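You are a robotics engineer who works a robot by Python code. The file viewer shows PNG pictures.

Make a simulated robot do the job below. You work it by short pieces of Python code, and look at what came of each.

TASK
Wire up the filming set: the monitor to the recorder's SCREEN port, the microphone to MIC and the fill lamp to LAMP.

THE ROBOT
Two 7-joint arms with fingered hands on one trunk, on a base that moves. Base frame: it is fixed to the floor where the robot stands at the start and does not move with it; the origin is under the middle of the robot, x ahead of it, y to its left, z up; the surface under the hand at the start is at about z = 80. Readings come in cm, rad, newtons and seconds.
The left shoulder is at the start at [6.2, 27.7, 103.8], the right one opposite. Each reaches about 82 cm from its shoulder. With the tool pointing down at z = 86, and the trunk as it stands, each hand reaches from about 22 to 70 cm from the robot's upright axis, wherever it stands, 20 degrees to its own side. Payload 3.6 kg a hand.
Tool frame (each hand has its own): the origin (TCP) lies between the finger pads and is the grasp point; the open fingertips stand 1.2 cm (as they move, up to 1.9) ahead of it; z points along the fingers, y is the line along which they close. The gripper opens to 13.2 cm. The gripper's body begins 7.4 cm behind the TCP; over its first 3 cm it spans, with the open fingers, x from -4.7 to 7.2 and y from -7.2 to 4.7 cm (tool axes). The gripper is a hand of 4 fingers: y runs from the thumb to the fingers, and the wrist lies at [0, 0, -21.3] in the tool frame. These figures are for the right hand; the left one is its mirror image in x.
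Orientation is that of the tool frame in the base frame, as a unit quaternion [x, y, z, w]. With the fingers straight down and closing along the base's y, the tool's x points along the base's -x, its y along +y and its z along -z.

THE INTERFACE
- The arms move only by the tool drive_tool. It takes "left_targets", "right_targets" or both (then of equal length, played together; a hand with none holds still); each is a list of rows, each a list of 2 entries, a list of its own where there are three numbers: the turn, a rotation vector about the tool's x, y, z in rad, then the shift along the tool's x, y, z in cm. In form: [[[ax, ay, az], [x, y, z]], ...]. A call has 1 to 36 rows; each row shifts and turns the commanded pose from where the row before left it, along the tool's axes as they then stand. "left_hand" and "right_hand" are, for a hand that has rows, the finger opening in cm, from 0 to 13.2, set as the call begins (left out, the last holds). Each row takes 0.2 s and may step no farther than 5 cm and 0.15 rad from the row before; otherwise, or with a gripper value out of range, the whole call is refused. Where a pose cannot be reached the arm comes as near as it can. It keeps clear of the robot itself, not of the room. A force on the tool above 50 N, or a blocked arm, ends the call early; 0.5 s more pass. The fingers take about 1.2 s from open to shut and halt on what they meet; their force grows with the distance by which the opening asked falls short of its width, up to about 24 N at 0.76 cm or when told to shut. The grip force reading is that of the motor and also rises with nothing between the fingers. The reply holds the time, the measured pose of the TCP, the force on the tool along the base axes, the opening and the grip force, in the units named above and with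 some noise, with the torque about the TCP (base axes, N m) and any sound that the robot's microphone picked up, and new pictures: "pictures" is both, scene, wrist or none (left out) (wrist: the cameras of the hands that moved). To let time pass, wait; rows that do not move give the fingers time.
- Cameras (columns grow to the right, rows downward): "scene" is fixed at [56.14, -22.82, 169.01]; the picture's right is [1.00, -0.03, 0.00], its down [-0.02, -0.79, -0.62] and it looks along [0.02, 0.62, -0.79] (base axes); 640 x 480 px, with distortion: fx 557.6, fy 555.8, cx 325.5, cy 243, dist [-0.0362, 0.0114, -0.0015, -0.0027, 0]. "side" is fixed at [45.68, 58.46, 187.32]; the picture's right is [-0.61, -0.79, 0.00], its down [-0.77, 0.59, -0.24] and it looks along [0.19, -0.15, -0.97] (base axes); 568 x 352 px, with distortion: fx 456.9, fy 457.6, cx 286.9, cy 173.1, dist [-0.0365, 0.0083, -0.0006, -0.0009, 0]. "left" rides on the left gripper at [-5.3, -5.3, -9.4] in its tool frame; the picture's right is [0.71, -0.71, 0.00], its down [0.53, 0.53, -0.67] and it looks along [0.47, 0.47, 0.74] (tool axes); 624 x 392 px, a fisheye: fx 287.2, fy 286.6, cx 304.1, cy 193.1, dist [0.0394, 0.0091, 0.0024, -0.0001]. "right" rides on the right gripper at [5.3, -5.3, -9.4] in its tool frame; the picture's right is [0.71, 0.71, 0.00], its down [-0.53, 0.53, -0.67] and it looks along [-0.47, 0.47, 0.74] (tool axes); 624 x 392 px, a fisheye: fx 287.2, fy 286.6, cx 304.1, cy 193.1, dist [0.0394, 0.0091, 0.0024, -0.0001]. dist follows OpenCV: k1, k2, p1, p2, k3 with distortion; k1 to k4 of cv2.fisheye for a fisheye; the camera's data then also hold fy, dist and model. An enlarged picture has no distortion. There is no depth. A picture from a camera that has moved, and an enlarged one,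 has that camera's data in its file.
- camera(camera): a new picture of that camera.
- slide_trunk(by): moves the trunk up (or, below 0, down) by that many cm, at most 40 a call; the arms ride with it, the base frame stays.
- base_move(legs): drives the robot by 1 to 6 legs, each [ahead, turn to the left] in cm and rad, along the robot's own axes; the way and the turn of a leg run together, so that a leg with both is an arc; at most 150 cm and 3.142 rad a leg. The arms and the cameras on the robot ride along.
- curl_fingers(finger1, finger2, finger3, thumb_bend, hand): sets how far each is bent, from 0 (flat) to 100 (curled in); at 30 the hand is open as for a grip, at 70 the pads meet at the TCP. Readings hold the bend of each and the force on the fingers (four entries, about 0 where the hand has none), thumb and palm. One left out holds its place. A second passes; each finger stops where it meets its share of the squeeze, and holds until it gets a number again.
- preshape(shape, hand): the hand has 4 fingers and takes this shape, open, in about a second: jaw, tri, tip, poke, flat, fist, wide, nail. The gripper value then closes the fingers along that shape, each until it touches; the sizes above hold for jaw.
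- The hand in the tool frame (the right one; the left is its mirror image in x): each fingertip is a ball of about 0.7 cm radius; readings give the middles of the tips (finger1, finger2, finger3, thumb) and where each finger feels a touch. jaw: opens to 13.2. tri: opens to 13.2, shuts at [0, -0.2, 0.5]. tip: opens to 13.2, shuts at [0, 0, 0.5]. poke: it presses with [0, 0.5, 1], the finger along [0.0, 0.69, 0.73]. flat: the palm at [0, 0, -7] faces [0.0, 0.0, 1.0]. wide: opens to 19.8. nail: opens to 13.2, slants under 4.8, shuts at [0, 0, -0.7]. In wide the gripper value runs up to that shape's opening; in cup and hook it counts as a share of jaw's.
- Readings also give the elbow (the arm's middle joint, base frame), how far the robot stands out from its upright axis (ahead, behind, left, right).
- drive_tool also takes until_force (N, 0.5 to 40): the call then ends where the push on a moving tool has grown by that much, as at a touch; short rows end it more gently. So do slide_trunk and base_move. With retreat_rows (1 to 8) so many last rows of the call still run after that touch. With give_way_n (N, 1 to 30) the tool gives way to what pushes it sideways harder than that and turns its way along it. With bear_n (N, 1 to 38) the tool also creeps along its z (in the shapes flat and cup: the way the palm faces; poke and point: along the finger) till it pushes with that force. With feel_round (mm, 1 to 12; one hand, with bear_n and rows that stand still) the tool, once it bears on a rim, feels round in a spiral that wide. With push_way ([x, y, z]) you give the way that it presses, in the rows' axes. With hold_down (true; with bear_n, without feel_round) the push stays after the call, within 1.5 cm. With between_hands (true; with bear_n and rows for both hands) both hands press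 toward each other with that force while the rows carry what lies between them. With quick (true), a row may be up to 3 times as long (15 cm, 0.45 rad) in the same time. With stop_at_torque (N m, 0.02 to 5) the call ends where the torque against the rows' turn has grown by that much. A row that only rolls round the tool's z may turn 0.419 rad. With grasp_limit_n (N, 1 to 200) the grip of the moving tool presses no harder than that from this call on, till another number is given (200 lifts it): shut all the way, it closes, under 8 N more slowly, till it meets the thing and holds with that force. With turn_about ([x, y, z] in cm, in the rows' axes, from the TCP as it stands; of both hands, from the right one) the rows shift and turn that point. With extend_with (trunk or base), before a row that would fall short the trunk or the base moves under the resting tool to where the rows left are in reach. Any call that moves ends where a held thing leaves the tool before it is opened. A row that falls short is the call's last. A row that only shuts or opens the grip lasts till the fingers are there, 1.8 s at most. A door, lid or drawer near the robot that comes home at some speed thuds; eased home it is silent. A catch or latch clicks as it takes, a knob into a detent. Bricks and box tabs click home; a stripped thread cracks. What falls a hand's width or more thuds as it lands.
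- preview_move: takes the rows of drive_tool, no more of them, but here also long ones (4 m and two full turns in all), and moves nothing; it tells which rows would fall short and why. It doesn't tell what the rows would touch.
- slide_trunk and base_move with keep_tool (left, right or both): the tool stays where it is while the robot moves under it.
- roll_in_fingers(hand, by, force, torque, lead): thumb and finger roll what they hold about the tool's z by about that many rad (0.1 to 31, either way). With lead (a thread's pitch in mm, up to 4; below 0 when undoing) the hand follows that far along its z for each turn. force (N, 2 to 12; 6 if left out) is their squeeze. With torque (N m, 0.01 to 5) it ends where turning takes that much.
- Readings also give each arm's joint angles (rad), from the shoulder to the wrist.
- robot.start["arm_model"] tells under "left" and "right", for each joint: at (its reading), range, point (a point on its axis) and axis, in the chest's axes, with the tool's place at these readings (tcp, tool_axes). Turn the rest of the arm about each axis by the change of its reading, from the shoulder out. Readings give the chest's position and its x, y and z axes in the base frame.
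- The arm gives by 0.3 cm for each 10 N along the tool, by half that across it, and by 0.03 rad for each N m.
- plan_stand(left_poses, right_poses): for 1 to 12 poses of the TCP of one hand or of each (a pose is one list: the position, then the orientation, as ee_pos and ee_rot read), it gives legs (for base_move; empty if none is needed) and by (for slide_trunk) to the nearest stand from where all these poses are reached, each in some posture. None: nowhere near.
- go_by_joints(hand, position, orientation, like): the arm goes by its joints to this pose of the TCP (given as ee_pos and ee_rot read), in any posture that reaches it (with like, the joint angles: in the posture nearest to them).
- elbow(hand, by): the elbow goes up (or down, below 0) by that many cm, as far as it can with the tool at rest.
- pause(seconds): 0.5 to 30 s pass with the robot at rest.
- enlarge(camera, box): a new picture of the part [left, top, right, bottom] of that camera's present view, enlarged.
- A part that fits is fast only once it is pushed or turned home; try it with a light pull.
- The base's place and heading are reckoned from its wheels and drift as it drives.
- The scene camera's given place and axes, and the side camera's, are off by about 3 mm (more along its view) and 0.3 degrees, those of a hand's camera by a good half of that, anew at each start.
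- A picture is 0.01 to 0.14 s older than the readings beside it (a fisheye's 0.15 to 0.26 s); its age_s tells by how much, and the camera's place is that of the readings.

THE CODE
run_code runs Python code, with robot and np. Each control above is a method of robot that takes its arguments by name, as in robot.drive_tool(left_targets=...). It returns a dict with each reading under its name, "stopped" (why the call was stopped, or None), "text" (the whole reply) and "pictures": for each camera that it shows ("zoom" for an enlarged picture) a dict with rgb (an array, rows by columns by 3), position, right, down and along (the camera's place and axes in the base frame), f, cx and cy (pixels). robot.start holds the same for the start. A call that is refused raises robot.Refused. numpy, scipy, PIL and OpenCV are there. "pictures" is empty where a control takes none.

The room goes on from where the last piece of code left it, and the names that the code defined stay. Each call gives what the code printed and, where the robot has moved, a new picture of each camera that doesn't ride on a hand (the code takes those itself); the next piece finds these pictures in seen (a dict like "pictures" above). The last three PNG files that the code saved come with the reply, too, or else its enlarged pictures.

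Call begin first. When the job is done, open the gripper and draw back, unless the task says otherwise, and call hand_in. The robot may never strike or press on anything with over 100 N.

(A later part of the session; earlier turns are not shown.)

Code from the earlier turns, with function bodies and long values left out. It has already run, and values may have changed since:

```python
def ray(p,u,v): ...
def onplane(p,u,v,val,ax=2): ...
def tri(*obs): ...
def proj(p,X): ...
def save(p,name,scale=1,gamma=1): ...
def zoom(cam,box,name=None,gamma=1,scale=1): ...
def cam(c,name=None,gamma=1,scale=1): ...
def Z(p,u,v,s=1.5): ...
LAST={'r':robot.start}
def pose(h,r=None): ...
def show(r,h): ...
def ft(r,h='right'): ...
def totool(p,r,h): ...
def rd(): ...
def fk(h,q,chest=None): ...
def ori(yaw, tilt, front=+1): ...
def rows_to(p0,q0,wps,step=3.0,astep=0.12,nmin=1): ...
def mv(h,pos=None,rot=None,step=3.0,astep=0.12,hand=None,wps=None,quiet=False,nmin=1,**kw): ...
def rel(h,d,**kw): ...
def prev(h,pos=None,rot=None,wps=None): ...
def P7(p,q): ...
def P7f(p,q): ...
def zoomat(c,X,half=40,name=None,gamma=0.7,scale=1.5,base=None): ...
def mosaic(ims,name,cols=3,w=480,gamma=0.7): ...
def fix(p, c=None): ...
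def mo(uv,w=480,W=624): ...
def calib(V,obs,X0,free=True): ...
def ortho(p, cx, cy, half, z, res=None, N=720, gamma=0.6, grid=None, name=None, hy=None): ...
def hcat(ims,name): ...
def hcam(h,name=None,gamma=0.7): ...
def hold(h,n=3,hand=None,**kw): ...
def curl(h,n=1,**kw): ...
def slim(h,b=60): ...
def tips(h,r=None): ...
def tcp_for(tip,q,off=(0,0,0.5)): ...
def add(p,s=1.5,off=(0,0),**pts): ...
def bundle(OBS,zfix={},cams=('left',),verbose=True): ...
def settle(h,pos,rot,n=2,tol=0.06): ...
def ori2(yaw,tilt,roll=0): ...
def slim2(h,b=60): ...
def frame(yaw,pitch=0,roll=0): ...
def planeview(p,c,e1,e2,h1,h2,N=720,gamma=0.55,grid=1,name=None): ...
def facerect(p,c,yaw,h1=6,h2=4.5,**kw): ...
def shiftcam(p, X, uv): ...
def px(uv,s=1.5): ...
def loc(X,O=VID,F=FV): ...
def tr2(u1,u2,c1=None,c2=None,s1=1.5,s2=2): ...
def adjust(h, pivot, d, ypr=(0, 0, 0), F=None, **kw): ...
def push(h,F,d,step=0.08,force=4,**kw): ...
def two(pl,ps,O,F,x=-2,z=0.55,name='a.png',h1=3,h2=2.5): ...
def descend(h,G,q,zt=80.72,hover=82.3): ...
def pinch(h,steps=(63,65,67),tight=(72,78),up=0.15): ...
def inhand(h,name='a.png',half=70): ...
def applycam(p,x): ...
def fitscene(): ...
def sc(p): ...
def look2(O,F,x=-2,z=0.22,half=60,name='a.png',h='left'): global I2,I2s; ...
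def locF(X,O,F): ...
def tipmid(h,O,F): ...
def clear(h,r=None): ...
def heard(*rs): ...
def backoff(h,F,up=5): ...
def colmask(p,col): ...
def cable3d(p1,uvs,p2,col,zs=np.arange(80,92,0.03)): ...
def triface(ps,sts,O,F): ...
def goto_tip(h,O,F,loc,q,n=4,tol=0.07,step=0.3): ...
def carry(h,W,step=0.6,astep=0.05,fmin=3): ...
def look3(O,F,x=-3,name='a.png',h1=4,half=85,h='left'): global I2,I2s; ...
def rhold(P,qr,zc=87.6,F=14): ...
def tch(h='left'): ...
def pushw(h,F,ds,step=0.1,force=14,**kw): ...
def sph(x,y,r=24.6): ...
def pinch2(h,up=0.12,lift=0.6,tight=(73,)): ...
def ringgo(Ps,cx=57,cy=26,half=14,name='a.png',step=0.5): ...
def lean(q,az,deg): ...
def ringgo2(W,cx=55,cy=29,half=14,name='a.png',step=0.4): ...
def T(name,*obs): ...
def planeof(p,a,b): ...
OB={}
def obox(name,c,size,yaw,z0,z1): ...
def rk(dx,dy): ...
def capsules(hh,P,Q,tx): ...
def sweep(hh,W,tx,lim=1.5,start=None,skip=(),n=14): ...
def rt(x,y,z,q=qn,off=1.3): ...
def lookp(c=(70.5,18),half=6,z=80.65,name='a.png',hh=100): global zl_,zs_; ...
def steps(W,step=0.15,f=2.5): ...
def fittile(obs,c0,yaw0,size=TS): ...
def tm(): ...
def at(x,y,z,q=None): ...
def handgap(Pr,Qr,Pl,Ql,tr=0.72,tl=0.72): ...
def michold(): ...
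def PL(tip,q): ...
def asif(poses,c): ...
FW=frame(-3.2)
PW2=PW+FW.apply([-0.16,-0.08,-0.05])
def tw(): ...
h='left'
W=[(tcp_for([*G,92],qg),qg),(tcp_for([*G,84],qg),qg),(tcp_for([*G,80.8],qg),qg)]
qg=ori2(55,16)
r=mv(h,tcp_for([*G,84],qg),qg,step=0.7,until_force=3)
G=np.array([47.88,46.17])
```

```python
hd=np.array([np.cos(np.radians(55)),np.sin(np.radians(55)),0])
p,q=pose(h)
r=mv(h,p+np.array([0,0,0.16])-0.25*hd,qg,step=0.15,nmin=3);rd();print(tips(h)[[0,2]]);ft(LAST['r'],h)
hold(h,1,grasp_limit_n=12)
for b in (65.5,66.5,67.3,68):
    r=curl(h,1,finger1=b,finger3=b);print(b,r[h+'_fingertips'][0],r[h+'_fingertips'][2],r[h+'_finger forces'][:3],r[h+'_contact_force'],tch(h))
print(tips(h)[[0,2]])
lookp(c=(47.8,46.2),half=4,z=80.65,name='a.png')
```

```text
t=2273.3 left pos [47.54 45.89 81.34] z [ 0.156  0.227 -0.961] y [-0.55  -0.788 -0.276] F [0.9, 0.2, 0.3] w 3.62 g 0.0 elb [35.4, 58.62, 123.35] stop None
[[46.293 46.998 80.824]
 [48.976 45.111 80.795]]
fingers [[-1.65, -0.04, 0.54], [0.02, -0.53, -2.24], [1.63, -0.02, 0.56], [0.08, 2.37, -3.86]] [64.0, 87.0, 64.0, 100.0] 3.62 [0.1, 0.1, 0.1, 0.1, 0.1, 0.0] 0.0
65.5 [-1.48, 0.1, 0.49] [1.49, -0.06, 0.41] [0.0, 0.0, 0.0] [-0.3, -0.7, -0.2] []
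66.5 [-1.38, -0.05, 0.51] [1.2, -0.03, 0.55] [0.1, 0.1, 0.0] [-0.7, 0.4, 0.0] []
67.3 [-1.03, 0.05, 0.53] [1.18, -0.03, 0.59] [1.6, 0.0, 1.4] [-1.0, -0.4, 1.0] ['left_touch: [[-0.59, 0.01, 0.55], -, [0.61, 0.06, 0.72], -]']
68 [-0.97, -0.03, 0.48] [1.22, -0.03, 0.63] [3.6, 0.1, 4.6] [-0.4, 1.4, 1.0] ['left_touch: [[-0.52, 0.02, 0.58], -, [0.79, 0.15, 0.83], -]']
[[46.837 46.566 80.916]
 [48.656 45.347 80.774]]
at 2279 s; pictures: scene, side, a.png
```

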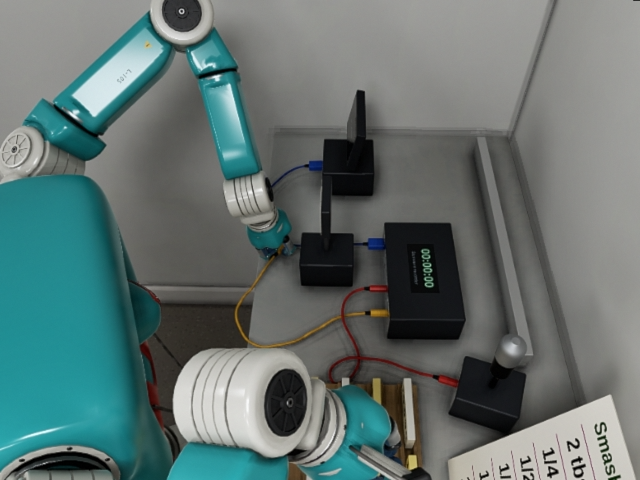

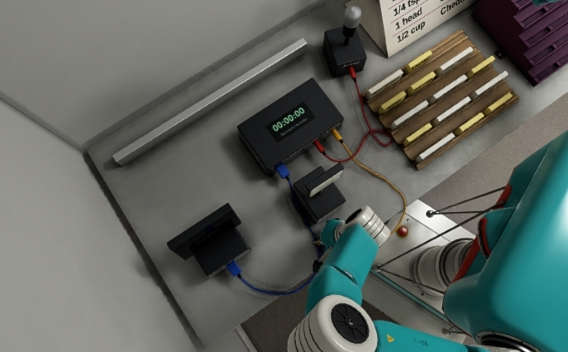

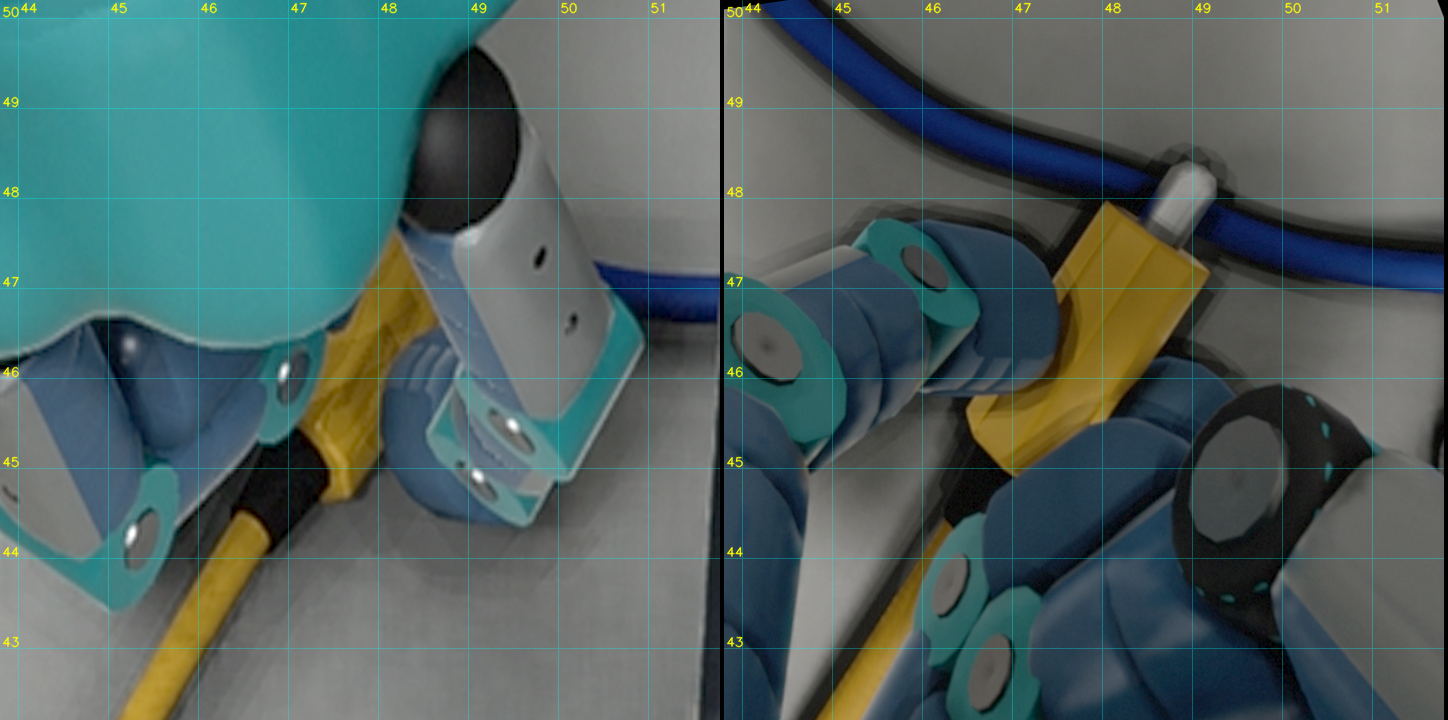

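```python
def st(h='left'):
    r=rd();print(np.round(pose(h)[0],2),r[h+'_fingertips'][0],r[h+'_fingertips'][2],r[h+'_finger forces'][:3],r[h+'_mean force'],tch(h));return r
for dz in (0.5,0.5,0.6):
    r=rel(h,[0,0,dz],step=0.2,nmin=2,quiet=True);print(r['stopped']);st()
r=mv(h,pose(h)[0],qg,nmin=2,quiet=True);st()
Fg=frame(55);Og=np.array([*tips(h)[[0,2]].mean(0)])
look3(Og,Fg,x=0,h1=3,half=70)
```

```text
None
[47.63 45.95 81.94] [-0.97, -0.03, 0.48] [1.22, -0.03, 0.63] [3.2, 0.0, 3.5] [-0.08, 0.48, -0.67] ['left_touch: [[-0.54, 0.02, 0.6], -, [0.71, -0.02, 0.71], -]']
None
[47.73 45.87 82.48] [-0.97, -0.03, 0.48] [1.22, -0.03, 0.63] [3.3, 0.0, 3.4] [-0.19, -0.23, -0.16] ['left_touch: [[-0.52, -0.07, 0.67], -, [0.68, -0.04, 0.71], -]']
None
[47.64 45.94 83.12] [-0.97, -0.03, 0.48] [1.22, -0.03, 0.63] [3.2, 0.1, 3.3] [-0.22, -0.25, -0.27] ['left_touch: [[-0.52, 0.06, 0.68], -, [0.72, 0.02, 0.6], -]']
[47.6  45.98 83.1 ] [-0.97, -0.03, 0.48] [1.22, -0.03, 0.63] [3.3, 0.1, 3.2] [0.07, 0.09, -0.37] ['left_touch: [[-0.44, 0.0, 0.63], -, [0.71, 0.05, 0.67], -]']
tips [0. 0. 0.]
at 2285 s; pictures: scene, side, a.png
```

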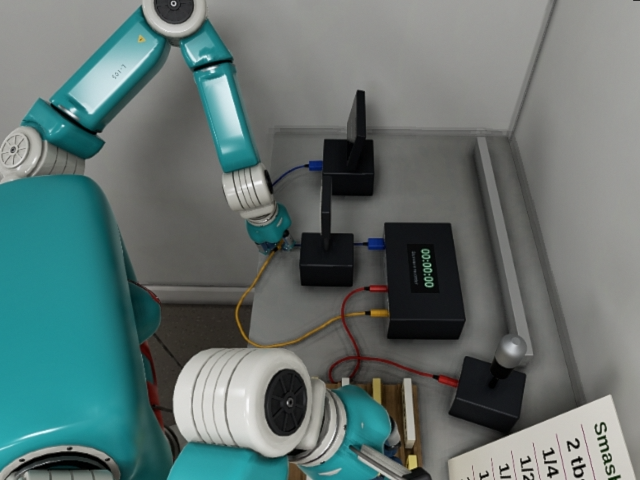

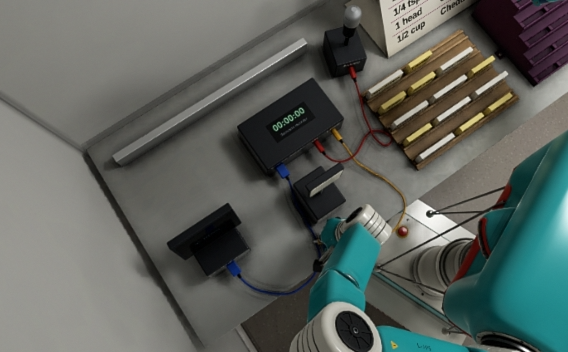

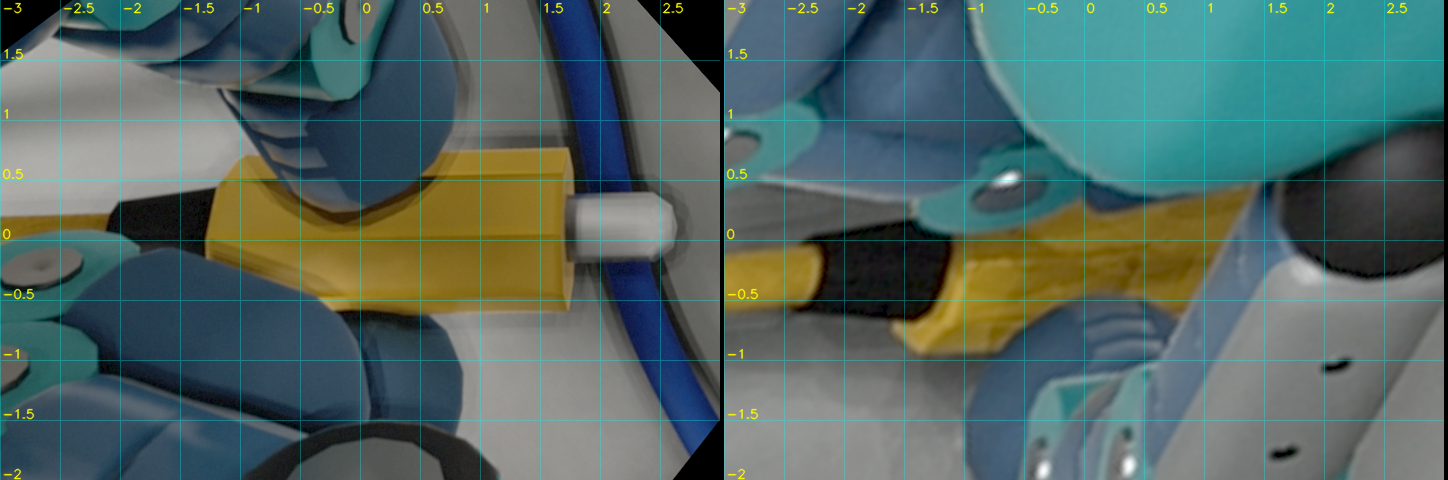

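```python
pts=[((47.5,44.8,83.1),42,16),((47.4,43.4,83.6),28,16),((47.6,42.2,84.0),14,16),((48.0,41.3,84.3),0,16)]
W=[(tcp_for(p_,ori2(y_,t_)),ori2(y_,t_)) for p_,y_,t_ in pts]
sweep(h,W,1.2,lim=2.5)
for w in W:
    r=mv(h,*w,step=0.4,astep=0.035,until_force=4,quiet=True);print(r['stopped'],heard(r));r2=st()
    if r['stopped'] or r2[h+'_grasp_force']<2 or abs(r2[h+'_fingertips'][0][1])>0.4: print('HALT');break
clear(h)
look3(PW2,FW,x=-3,h1=4,half=85)
```

```text
sweep ['w0:proxR-lampbase 1.09', 'w1:proxR-lampbase 1.94', 'w3:th-lampbase 2.39']
None []
[47.45 44.71 83.6 ] [-0.97, -0.03, 0.48] [1.22, -0.03, 0.63] [3.3, 0.0, 3.3] [0.17, 0.16, -0.29] ['left_touch: [[-0.46, 0.02, 0.63], -, [0.62, 0.02, 0.75], -]']
None []
[47.36 43.39 84.  ] [-0.97, -0.03, 0.48] [1.26, -0.06, 0.71] [3.3, 0.0, 3.3] [-0.45, 0.01, -0.33] ['left_touch: [[-0.52, -0.02, 0.58], -, [0.64, -0.04, 0.7], -]']
None []
[47.39 42.11 84.48] [-0.97, -0.03, 0.48] [1.26, -0.06, 0.71] [3.3, 0.0, 3.3] [0.13, -0.16, -0.3] ['left_touch: [[-0.58, 0.01, 0.67], -, [0.69, 0.03, 0.63], -]']
None []
[47.6  41.23 84.77] [-0.97, -0.03, 0.48] [1.26, -0.06, 0.71] [3.2, 0.1, 3.2] [0.02, 0.28, -0.52] ['left_touch: [[-0.51, 0.08, 0.64], -, [0.67, 0.07, 0.65], -]']
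   clear ['hand-lamp base:4.4', 'cam-lamp head:4.3']
tips [-4.265 -0.182  0.761]
at 2294 s; pictures: scene, side, a.png
```

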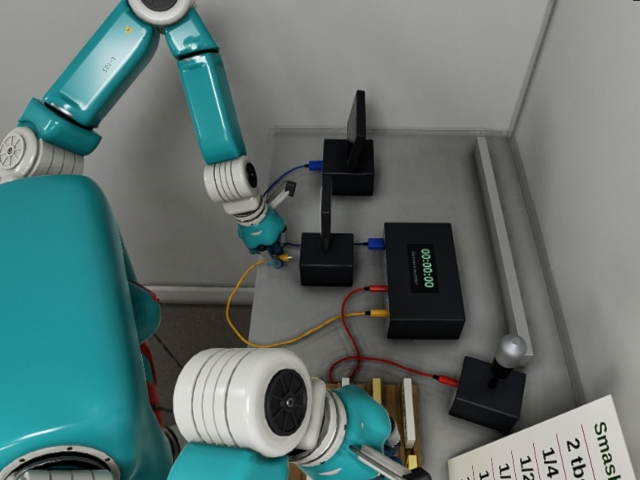

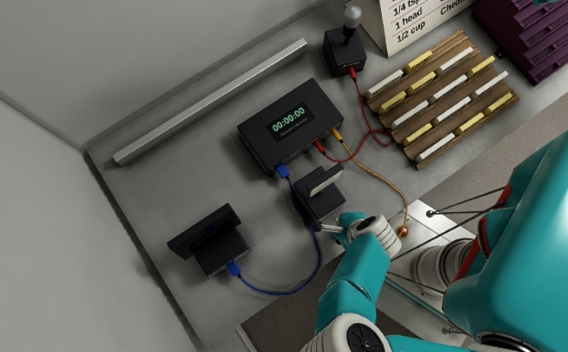

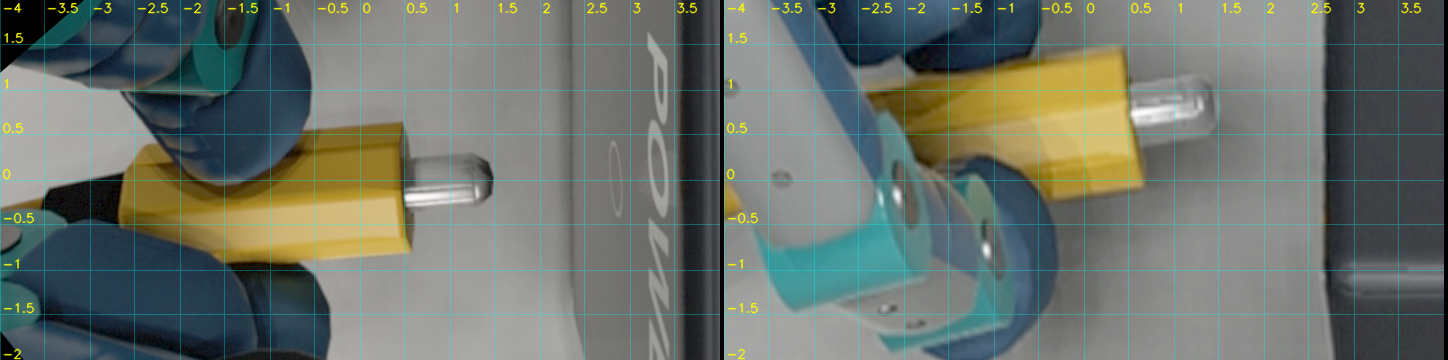

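```python
tipW=PW2+FW.apply([-1.55,0.17,0.6])
r=adjust(h,tipW,[0.0,-0.15,-0.2],ypr=(-6.2,-3.5,0),F=FW,until_force=3)
st();print(tw());clear(h)
p,q=pose(h);print('tilt',np.degrees(np.arccos(-q.apply([0,0,1])[2])))
qi=q
r=adjust(h,tipW,[1.0,0,0],F=FW,until_force=2.5)
st();clear(h)
look3(PW2,FW,x=-1.5,h1=3,half=70)
```

```text
err [0.224 0.083 0.022] [-0.198 -0.166 -0.484] F [-0.514  0.051 -0.13 ] None
[47.88 41.46 84.77] [-0.97, -0.03, 0.48] [1.26, -0.06, 0.71] [3.4, 0.1, 3.3] [-0.27, -0.04, -0.12] ['left_touch: [[-0.5, 0.01, 0.57], -, [0.74, 0.08, 0.7], -]']
[-4.047  0.044  0.749]
   clear ['hand-lamp head:5.7', 'hand-lamp base:4.0', 'cam-lamp head:2.9']
tilt 12.840702391354867
err [0.082 0.    0.01 ] [-0.062  0.081 -0.17 ] F [-0.003 -0.481  0.12 ] None
[48.96 41.4  84.78] [-0.97, -0.03, 0.48] [1.26, -0.06, 0.71] [3.3, 0.1, 3.3] [0.36, 0.09, -0.05] ['left_touch: [[-0.53, -0.01, 0.69], -, [0.74, -0.04, 0.67], -]']
   clear ['hand-lamp head:4.6', 'hand-lamp base:3.2', 'cam-lamp head:1.9']
tips [-2.966  0.043  0.759]
at 2299 s; pictures: scene, side, a.png
```

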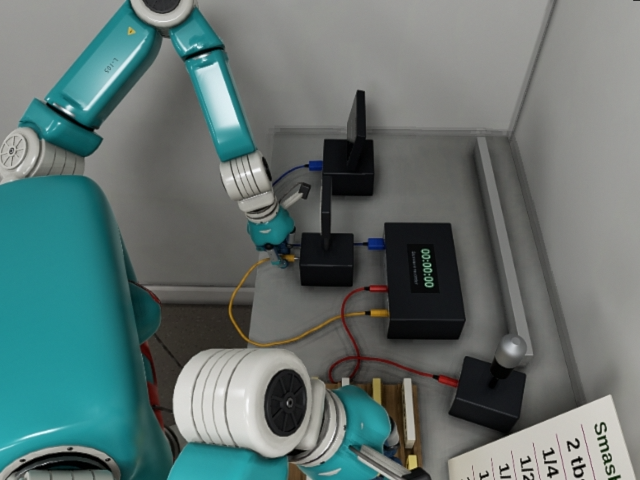

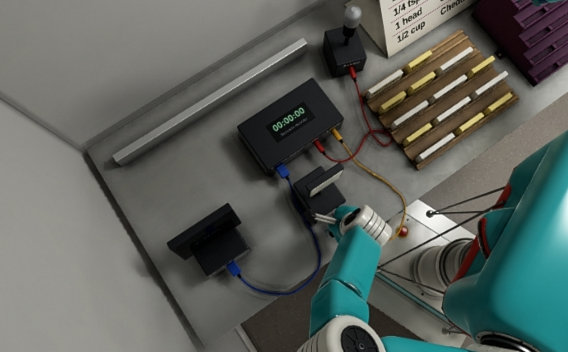

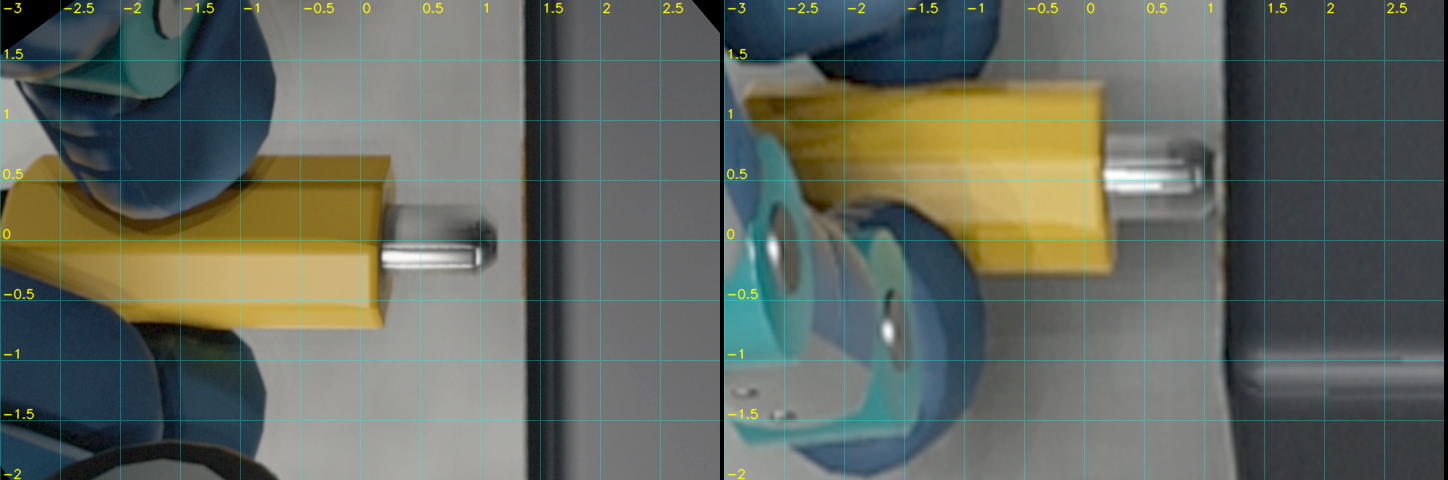

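```python
r=pushw(h,FW,[[0.3,-0.03,0],[0.3,0,0]],step=0.08,force=2.5);print(tw());st()
look3(PW2,FW,x=-1.5,h1=3,half=70)
```

```text
t=2301.8 left pos [49.37 41.3  84.7 ] z [ 0.22  -0.022 -0.975] y [-0.969  0.108 -0.221] F [-1.4, -0.3, 0.4] w 3.49 g 3.2 elb [33.25, 59.29, 125.41] stop stopped in row 8 (left hand): the force on the tool changed by as much as was asked; the commanded pose now lies on the row's line, as far along as the tool got
moved [ 0.426 -0.096 -0.05 ] Fstop [-1.381 -0.378  0.4  ] F [-1.99  0.48 -0.07] fing [3.9, 0.0, 3.2] stopped in row 8 (left hand): the force on the tool changed by as much as w [] ['left_touch: [[-0.51, 0.04, 0.61], -, [0.61, 0.07, 0.72], -]']
[-2.54  -0.053  0.709]
[49.38 41.27 84.73] [-0.97, -0.03, 0.48] [1.26, -0.06, 0.71] [3.9, 0.1, 3.2] [-1.86, 0.98, -0.06] ['left_touch: [[-0.53, 0.01, 0.54], -, [0.63, 0.1, 0.65], -]']
tips [-2.54  -0.063  0.709]
at 2303 s; pictures: scene, side, a.png
```

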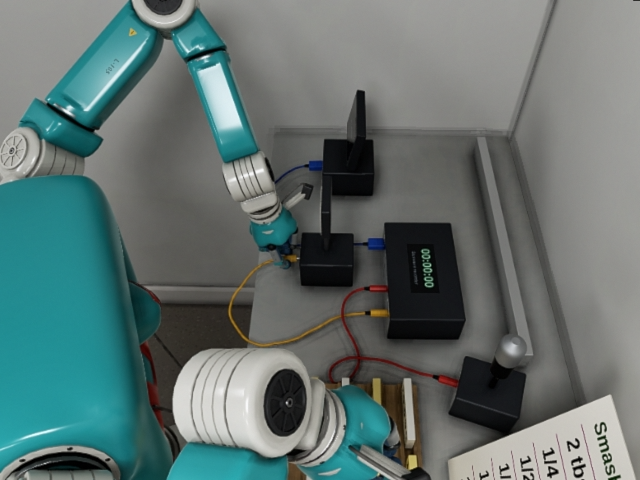

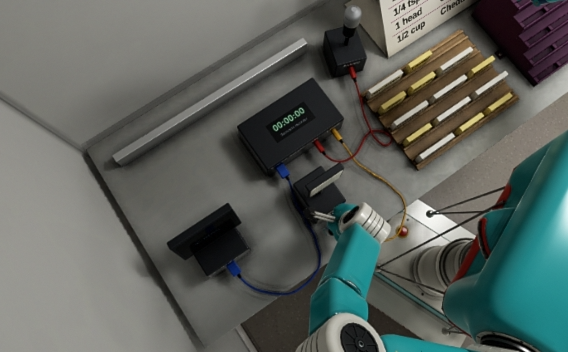

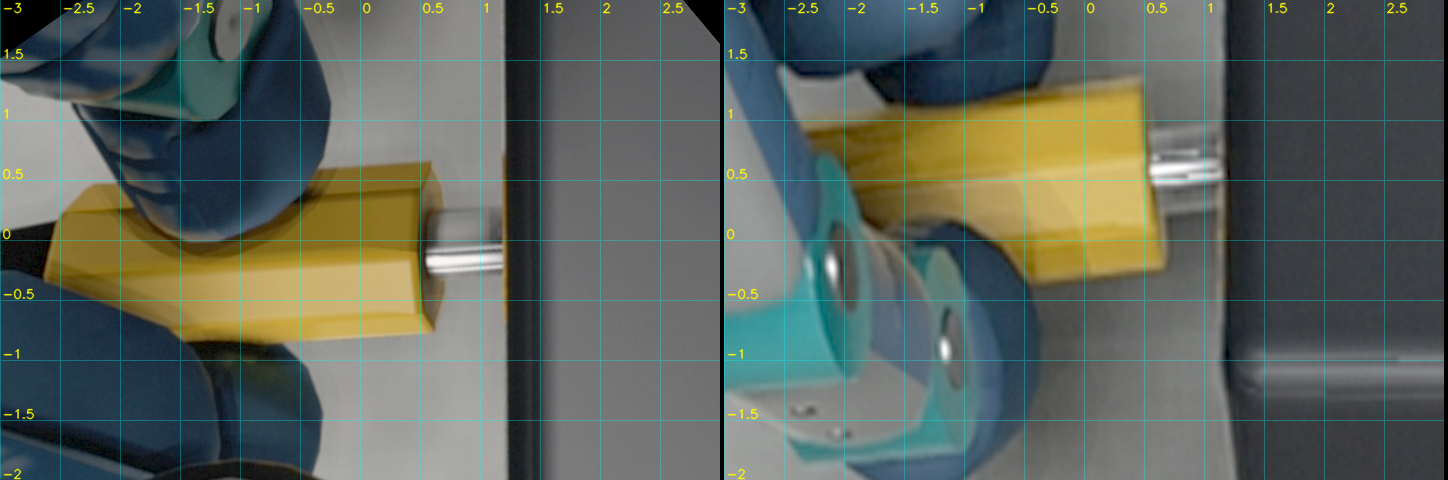

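```python
r=pushw(h,FW,[[0.0,0.16,0.14]],step=0.05,force=3);print(tw());st()
look3(PW2,FW,x=-1.5,h1=3,half=70)
```

```text
moved [-0.005  0.09   0.11 ] Fstop [-1.897 -0.106 -0.8  ] F [-0.972  0.006 -0.18 ] fing [3.1, 0.1, 3.4]  [] ['left_touch: [[-0.48, 0.03, 0.6], -, [0.74, 0.13, 0.78], -]']
[-2.545  0.025  0.82 ]
[49.38 41.36 84.84] [-0.97, -0.03, 0.48] [1.26, -0.06, 0.71] [3.2, 0.0, 3.3] [-1.18, 0.1, -0.44] ['left_touch: [[-0.53, 0.01, 0.61], -, [0.74, 0.09, 0.79], -]']
tips [-2.545  0.025  0.82 ]
at 2305 s; pictures: scene, side, a.png
```

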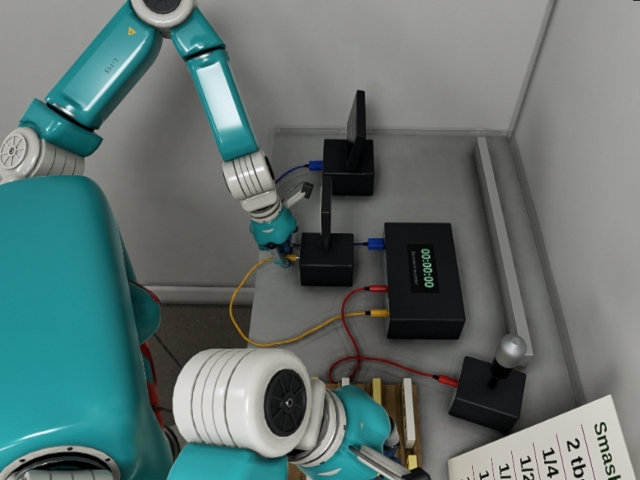

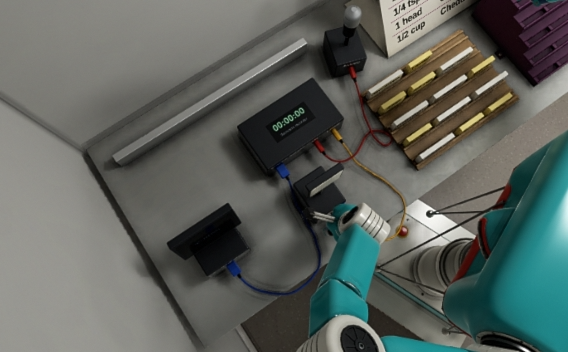

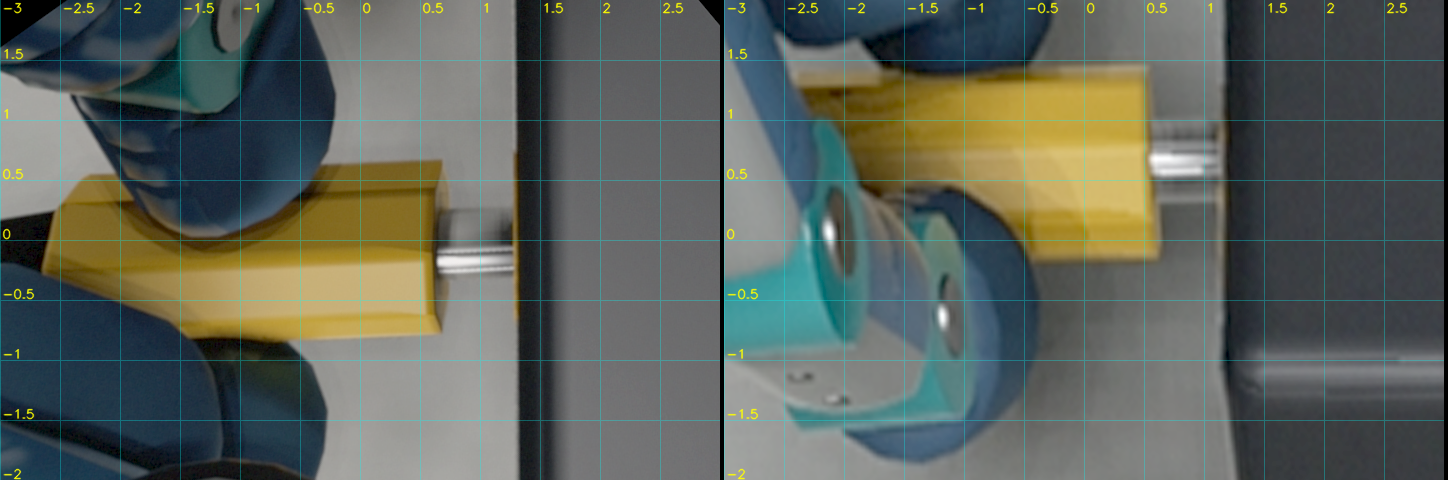

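```python
port=PW2+[0,0,0.35]
Pl,Ql=pose('left');Pr0,Qr0=pose('right')
cr=np.array([0.7071,0.7071,0]);cd=np.array([-0.53,0.53,-0.67]);ca=np.array([-0.47,0.47,0.74])
res=[]
for yaw in (-60,-45,-30,-15,0):
  for tilt in (0,10,20,30):
    for roll in (-30,-15,0,15,30):
      q=ori2(yaw,tilt,roll)
      for x in (42,44,46):
        for y in (24,27,30):
          for z in (86,88,90):
            P=np.array([x,y,z],float);C=P+q.apply([5.3,-5.3,-9.4]);d=port-C;L=np.linalg.norm(d);d/=L
            dl=q.inv().apply(d);th=np.arccos(dl@ca/np.linalg.norm(ca));uv=np.array([dl@cr,dl@cd]);uv=uv/np.linalg.norm(uv)*287*th*(1+0.04*th*th)
            u,v=304+uv[0],193+uv[1]
            dep=np.degrees(np.arcsin(-d[2]));fx=FW.inv().apply(d)[0]
            if 40<u<590 and 30<v<260 and abs(u-304)>120 and fx>0.25 and dep<36: res.append((dep,fx,L,yaw,tilt,roll,x,y,z,u,v))
res.sort(key=lambda t:t[0]+0.15*abs(t[3])+0.2*abs(t[5])-20*min(t[1],0.4))
print(len(res))
for t in res[:25]: print(np.round(t,2))
print(Pr0,LAST['r'].get('right_elbow'))
```

```text
125
[ 17.12   0.29  30.21   0.    30.    30.    42.    24.    86.   183.69 146.09]
[ 16.2    0.25  29.98 -15.    10.    30.    42.    24.    86.   171.78 168.88]
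[ 22.67   0.3   29.2    0.    30.    15.    42.    24.    86.   145.93 168.65]
[ 19.09   0.26  26.82   0.    20.    30.    42.    27.    86.   163.41 122.99]
[ 22.24   0.36  29.72 -15.    30.    15.    42.    24.    86.   168.76 216.45]
[ 17.86   0.28  27.27 -15.    10.    30.    42.    27.    86.   169.83 155.31]
[ 17.79   0.35  25.17 -30.     0.    30.    42.    30.    86.   180.13 164.1 ]
[ 24.94   0.34  26.68   0.    30.    15.    42.    27.    86.   151.56 151.61]
[ 22.25   0.31  29.35 -15.    20.    15.    42.    24.    86.   154.71 210.95]
[ 21.27   0.29  24.18   0.    20.    30.    42.    30.    86.   166.06 106.07]
[ 27.89   0.32  27.77   0.    30.     0.    42.    24.    86.   105.58 189.02]
[ 24.35   0.4   27.29 -15.    30.    15.    42.    27.    86.   170.55 198.02]
[ 19.84   0.32  24.64 -15.    10.    30.    42.    30.    86.   167.69 138.73]
[ 19.61   0.26  29.52 -30.     0.    15.    42.    24.    86.   168.73 235.64]
[ 18.79   0.26  23.88 -15.     0.    30.    42.    30.    86.   146.63 134.46]
[ 22.86   0.31  28.96 -15.    30.    15.    44.    24.    86.   181.48 230.42]
[ 21.01   0.32  29.72 -30.    10.    15.    42.    24.    86.   179.43 242.32]
[ 27.5    0.37  28.14 -15.    30.     0.    42.    24.    86.   127.41 242.77]
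[ 24.46   0.34  26.83 -15.    20.    15.    42.    27.    86.   155.27 193.28]
[ 25.37   0.27  25.93   0.    20.    15.    42.    27.    86.   130.45 148.56]
[ 27.62   0.38  24.27   0.    30.    15.    42.    30.    86.   158.78 131.26]
[ 28.33   0.26  27.07   0.    20.     0.    42.    24.    86.    87.68 193.37]
[ 21.62   0.3   26.89 -30.     0.    15.    42.    27.    86.   163.22 221.11]
[ 25.66   0.27  25.98   0.    30.    15.    44.    27.    86.   163.47 169.43]
[ 26.19   0.29  30.02   0.    30.    15.    42.    24.    88.   162.5  160.67]
[ 62.08  -5.89 115.83] [44.41, -34.44, 125.17]
at 2305 s; pictures: none, as the robot has not moved
```

```python
r=pushw(h,FW,[[0.2,0.04,0.0]],step=0.05,force=2.0);print(tw());st()
look3(PW2,FW,x=-1.5,h1=3,half=70)
```

```text
t=2307.1 left pos [49.56 41.52 84.91] z [ 0.22  -0.025 -0.975] y [-0.969  0.109 -0.221] F [-0.3, -0.3, 0.3] w 3.46 g 0.1 elb [32.91, 59.68, 125.75] stop stopped in row 5 (left hand): the held thing left the tool; the commanded pose is now the measured one
moved [0.161 0.159 0.07 ] Fstop [-0.283 -0.316  0.3  ] F [ 0.324 -0.062 -0.2  ] fing [0.0, 0.1, 0.0] stopped in row 5 (left hand): the held thing left the tool; the commanded p [] []
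[-2.391  0.31   0.979]
[49.56 41.51 84.92] [-0.97, -0.03, 0.48] [1.01, -0.07, 0.53] [0.0, 0.0, 0.1] [0.04, 0.46, 0.32] []
tips [-2.381  0.31   0.989]
at 2308 s; pictures: scene, side, a.png
```

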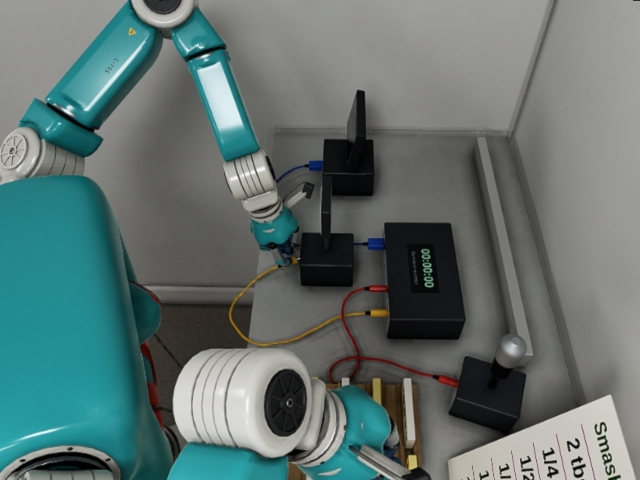

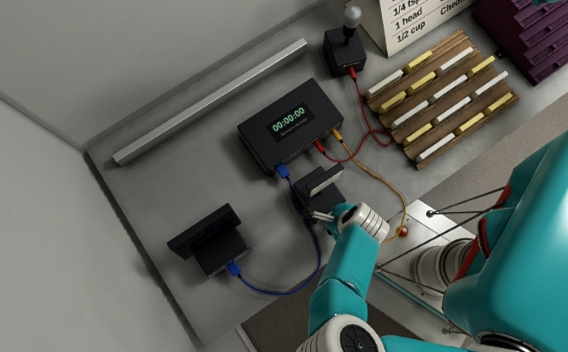

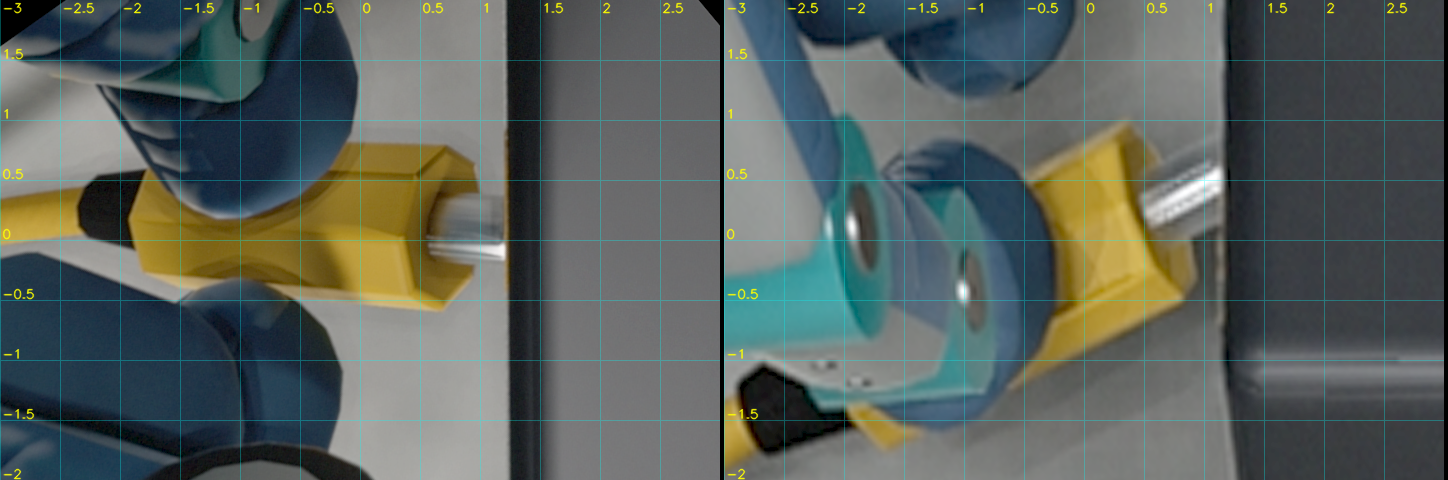

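```python
r=curl(h,1,finger1=65.5,finger3=65.5);r=curl(h,1,finger1=64,finger3=64);st()
look3(PW2,FW,x=-1.5,h1=4,half=85)
Pl,Ql=pose('left')
def camview(P,q,tgt):
    C=P+q.apply([5.3,-5.3,-9.4]);d=tgt-C;L=np.linalg.norm(d);d=d/L
    dl=q.inv().apply(d);th=np.arccos(dl@ca/np.linalg.norm(ca));uv=np.array([dl@cr,dl@cd]);uv=uv/np.linalg.norm(uv)*287*th*(1+0.04*th*th)
    return np.round([304+uv[0],193+uv[1],np.degrees(np.arcsin(-d[2])),FW.inv().apply(d)[0],L],2),C
for P,ypr in [((49,26,87),(-60,0,10)),((48,27,87),(-80,0,10)),((47,26,87),(-45,5,15)),((47,26,87),(-60,0,20))]:
    P=np.array(P,float);q=ori2(*ypr);print(P,ypr,camview(P,q,port));handgap(P,q,Pl,Ql)
    Wr=[(np.array([56,10,104.]),ori2(-20,15,0)),(P+[0,-2,9],q),(P,q)]
    sweep('right',Wr,0.72,lim=3);prev('right',wps=Wr)
```

```text
[49.56 41.51 84.92] [-1.72, -0.04, 0.45] [1.66, 0.1, 0.47] [0.0, 0.0, 0.0] [-0.01, 0.04, 0.15] []
tips [-2.466  0.365  1.015]
[49. 26. 87.] (-60, 0, 10) (array([319.38, 270.2 ,  25.76,   0.19,  26.55]), array([45.716, 17.984, 95.337]))
sweep []
every row is in reach
right fingertips at the last pose, as now bent (base frame): [[48.5, 25.6, 86.2], [49.0, 25.4, 89.0], [49.4, 26.1, 86.7], [47.3, 27.7, 90.7]]
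[48. 27. 87.] (-80, 0, 10) (array([363.04, 266.99,  26.93,   0.34,  25.47]), array([42.173, 20.591, 95.337]))
sweep []
right hand would fall short: row 15 (row 15: the arm would meet the robot's body; short by 1.9 cm and 0.0 rad; another posture of the arm reaches the last pose; with extend_with the robot looks for a place from which the rows are in reach)
right fingertips at the last pose, as now bent (base frame): [[47.4, 26.8, 86.2], [47.8, 26.4, 89.0], [48.4, 27.0, 86.7], [47.0, 29.2, 90.7]]
[47. 26. 87.] (-45, 5, 15) (array([264.29, 257.37,  24.61,   0.22,  27.19]), array([44.736, 17.428, 95.12 ]))
sweep []
every row is in reach
right fingertips at the last pose, as now bent (base frame): [[46.7, 25.5, 86.2], [46.9, 25.4, 89.0], [47.4, 26.2, 86.8], [44.5, 27.2, 90.4]]
[47. 26. 87.] (-60, 0, 20) (array([306.76, 249.63,  21.8 ,   0.3 ,  27.53]), array([42.553, 17.312, 94.02 ]))
sweep []
right hand would fall short: row 13 (row 13: the arm would meet the robot's body; short by 2.7 cm and 0.0 rad; another posture of the arm reaches the last pose; with extend_with the robot looks for a place from which the rows are in reach)
right fingertips at the last pose, as now bent (base frame): [[46.6, 25.7, 86.1], [46.7, 25.2, 88.9], [47.4, 26.2, 86.8], [44.8, 27.4, 90.5]]
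at 2311 s; pictures: scene, side, a.png
```

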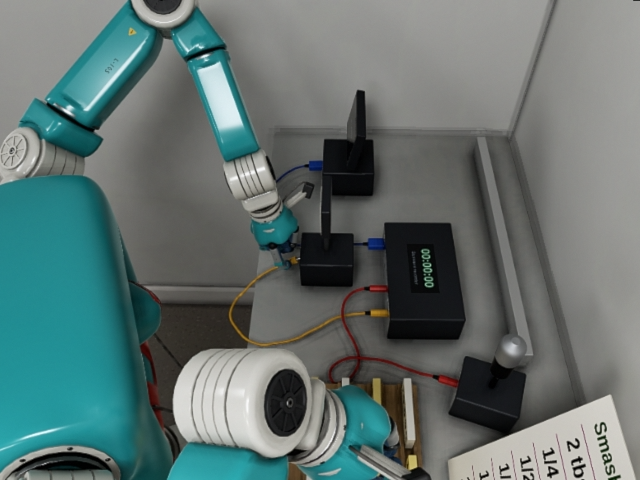

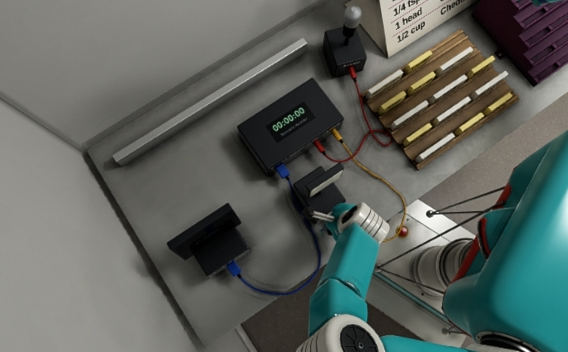

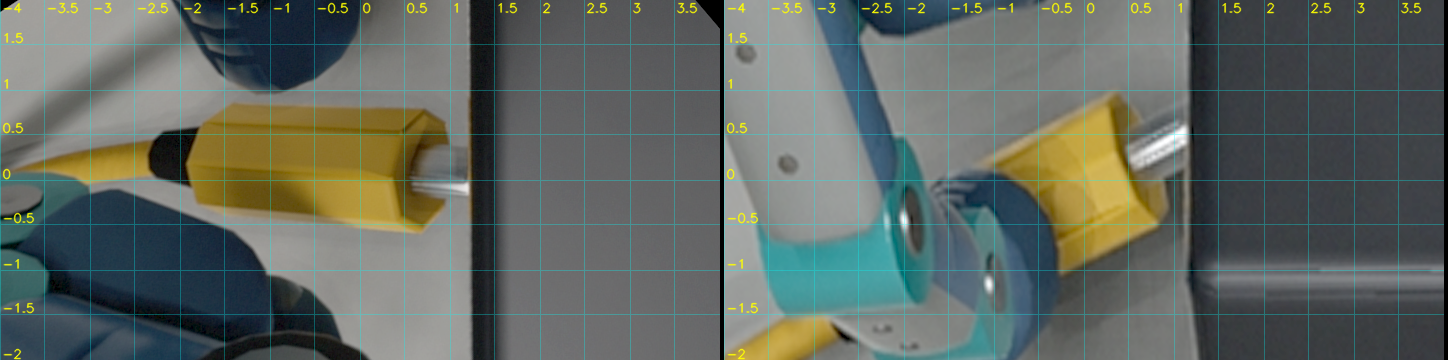

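```python
qp=ori2(5.5,25)
loc=np.array([-2.42,-0.26,-0.5])
W=[(tcp_for(PW2+FW.apply([-2.5,-0.1,1.1]),qp),qp),(tcp_for(PW2+FW.apply(loc),qp),qp)]
prev(h,wps=W);sweep(h,W,1.7,lim=2.5)
r=mv(h,*W[0],step=0.3,astep=0.03,until_force=2,quiet=True);print(r['stopped']);st();print(tw())
goto_tip(h,PW2,FW,[-2.42,-0.26,0.6],qp,step=0.2)
look3(PW2,FW,x=-1.5,h1=4,half=85)
```

```text
every row is in reach
left fingertips at the last pose, as now bent (base frame): [[49.5, 42.5, 82.9], [49.0, 40.8, 85.5], [49.9, 39.1, 82.8], [45.8, 40.5, 85.8]]
sweep ['w0:th-lampbase 1.19', 'w0:cam-lamphead 1.12', 'w1:th-lampbase 0.96']
None
[49.38 41.07 85.  ] [-1.72, -0.04, 0.45] [1.66, 0.1, 0.47] [0.1, 0.1, 0.0] [0.52, -0.1, -0.09] []
[-2.533 -0.055  1.121]
tip at [-2.265 -0.447  0.637] tries 4
tips [-2.314 -0.424  0.66 ]
at 2321 s; pictures: scene, side, a.png
```

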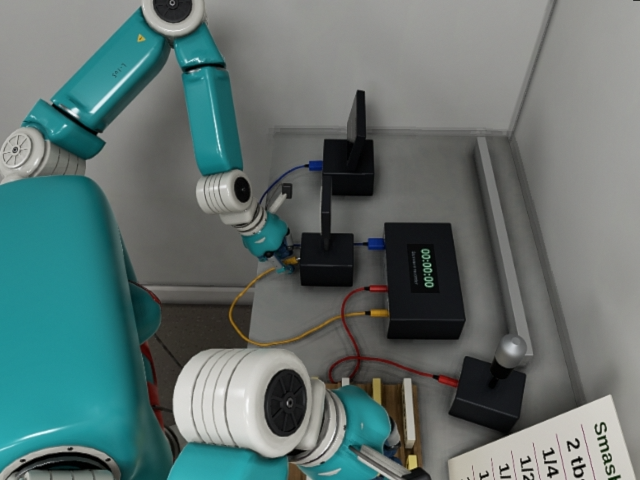

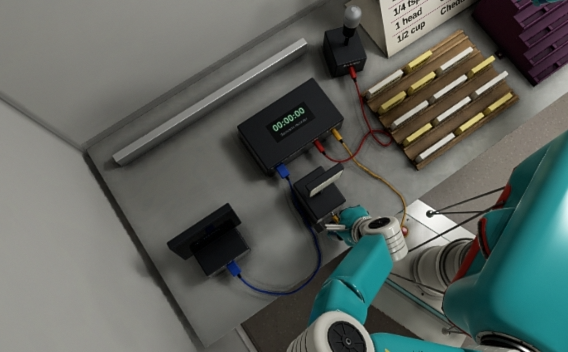

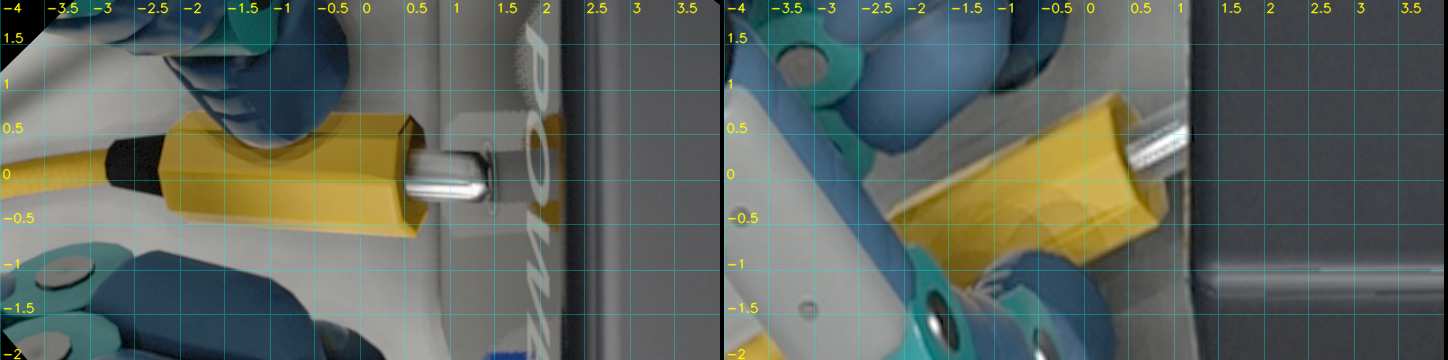

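```python
z=zoomat('left',PW2+FW.apply([-0.1,0.2,0.45]),26,'a.png')
print(z.keys() if hasattr(z,'keys') else type(z))
print(z['position'],locF(z['position'],PW2,FW))
```

```text
dict_keys(['position', 'right', 'down', 'along', 'f', 'cx', 'cy', 'age_s', 'rgb', 'cam', 'pose'])
[49.95 46.06 95.16] [-2.405  4.904 11.71 ]
at 2321 s; pictures: a.png
```

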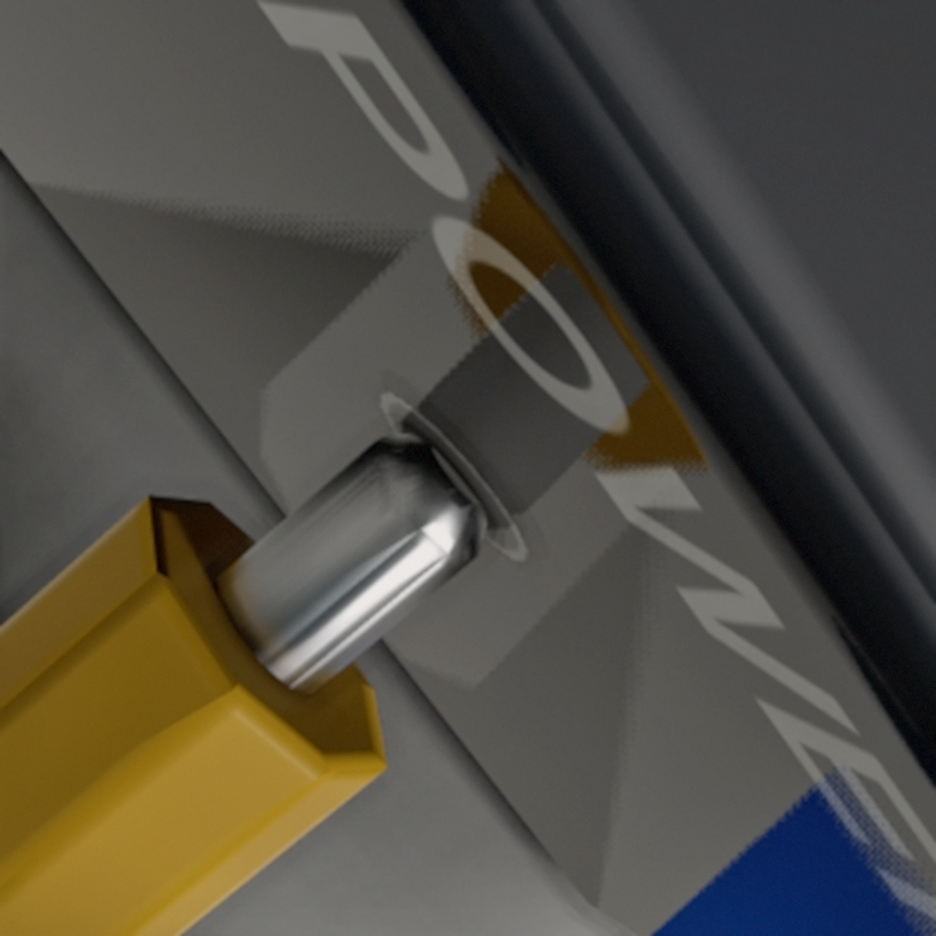

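```python
def mvloc(loc,q,step=0.15,f=2,nmin=2):
    r=mv(h,tcp_for(PW2+FW.apply(loc),q),q,step=step,astep=0.02,until_force=f,quiet=True,nmin=nmin);rd()
    p,qq=pose(h);l=FW.inv().apply(p+qq.apply([0,0,0.5])-PW2)
    print('nom',np.round(l,2),'tw',np.round(tw(),2),LAST['r'][h+'_finger forces'][:3],np.round(FW.inv().apply(LAST['r'][h+'_mean force']),1),(r['stopped'] or '')[:60],heard(r,LAST['r']));return r,l
r,l=mvloc([-2.42,-0.26,0.1],qp)
r,l=mvloc([-2.42,-0.26,-0.5],qp)
look3(PW2,FW,x=-1.5,h1=4,half=85)
```

```text
nom [-2.25 -0.07  0.19] tw [-2.29 -0.05  0.21] [0.1, 0.0, 0.0] [-0.1 -0.2  0.1]  []
nom [-2.6  -0.39 -0.53] tw [-2.65 -0.36 -0.51] [0.1, 0.0, 0.0] [-0.1  0.2  0.1]  []
tips [-2.648 -0.364 -0.51 ]
at 2324 s; pictures: scene, side, a.png
```

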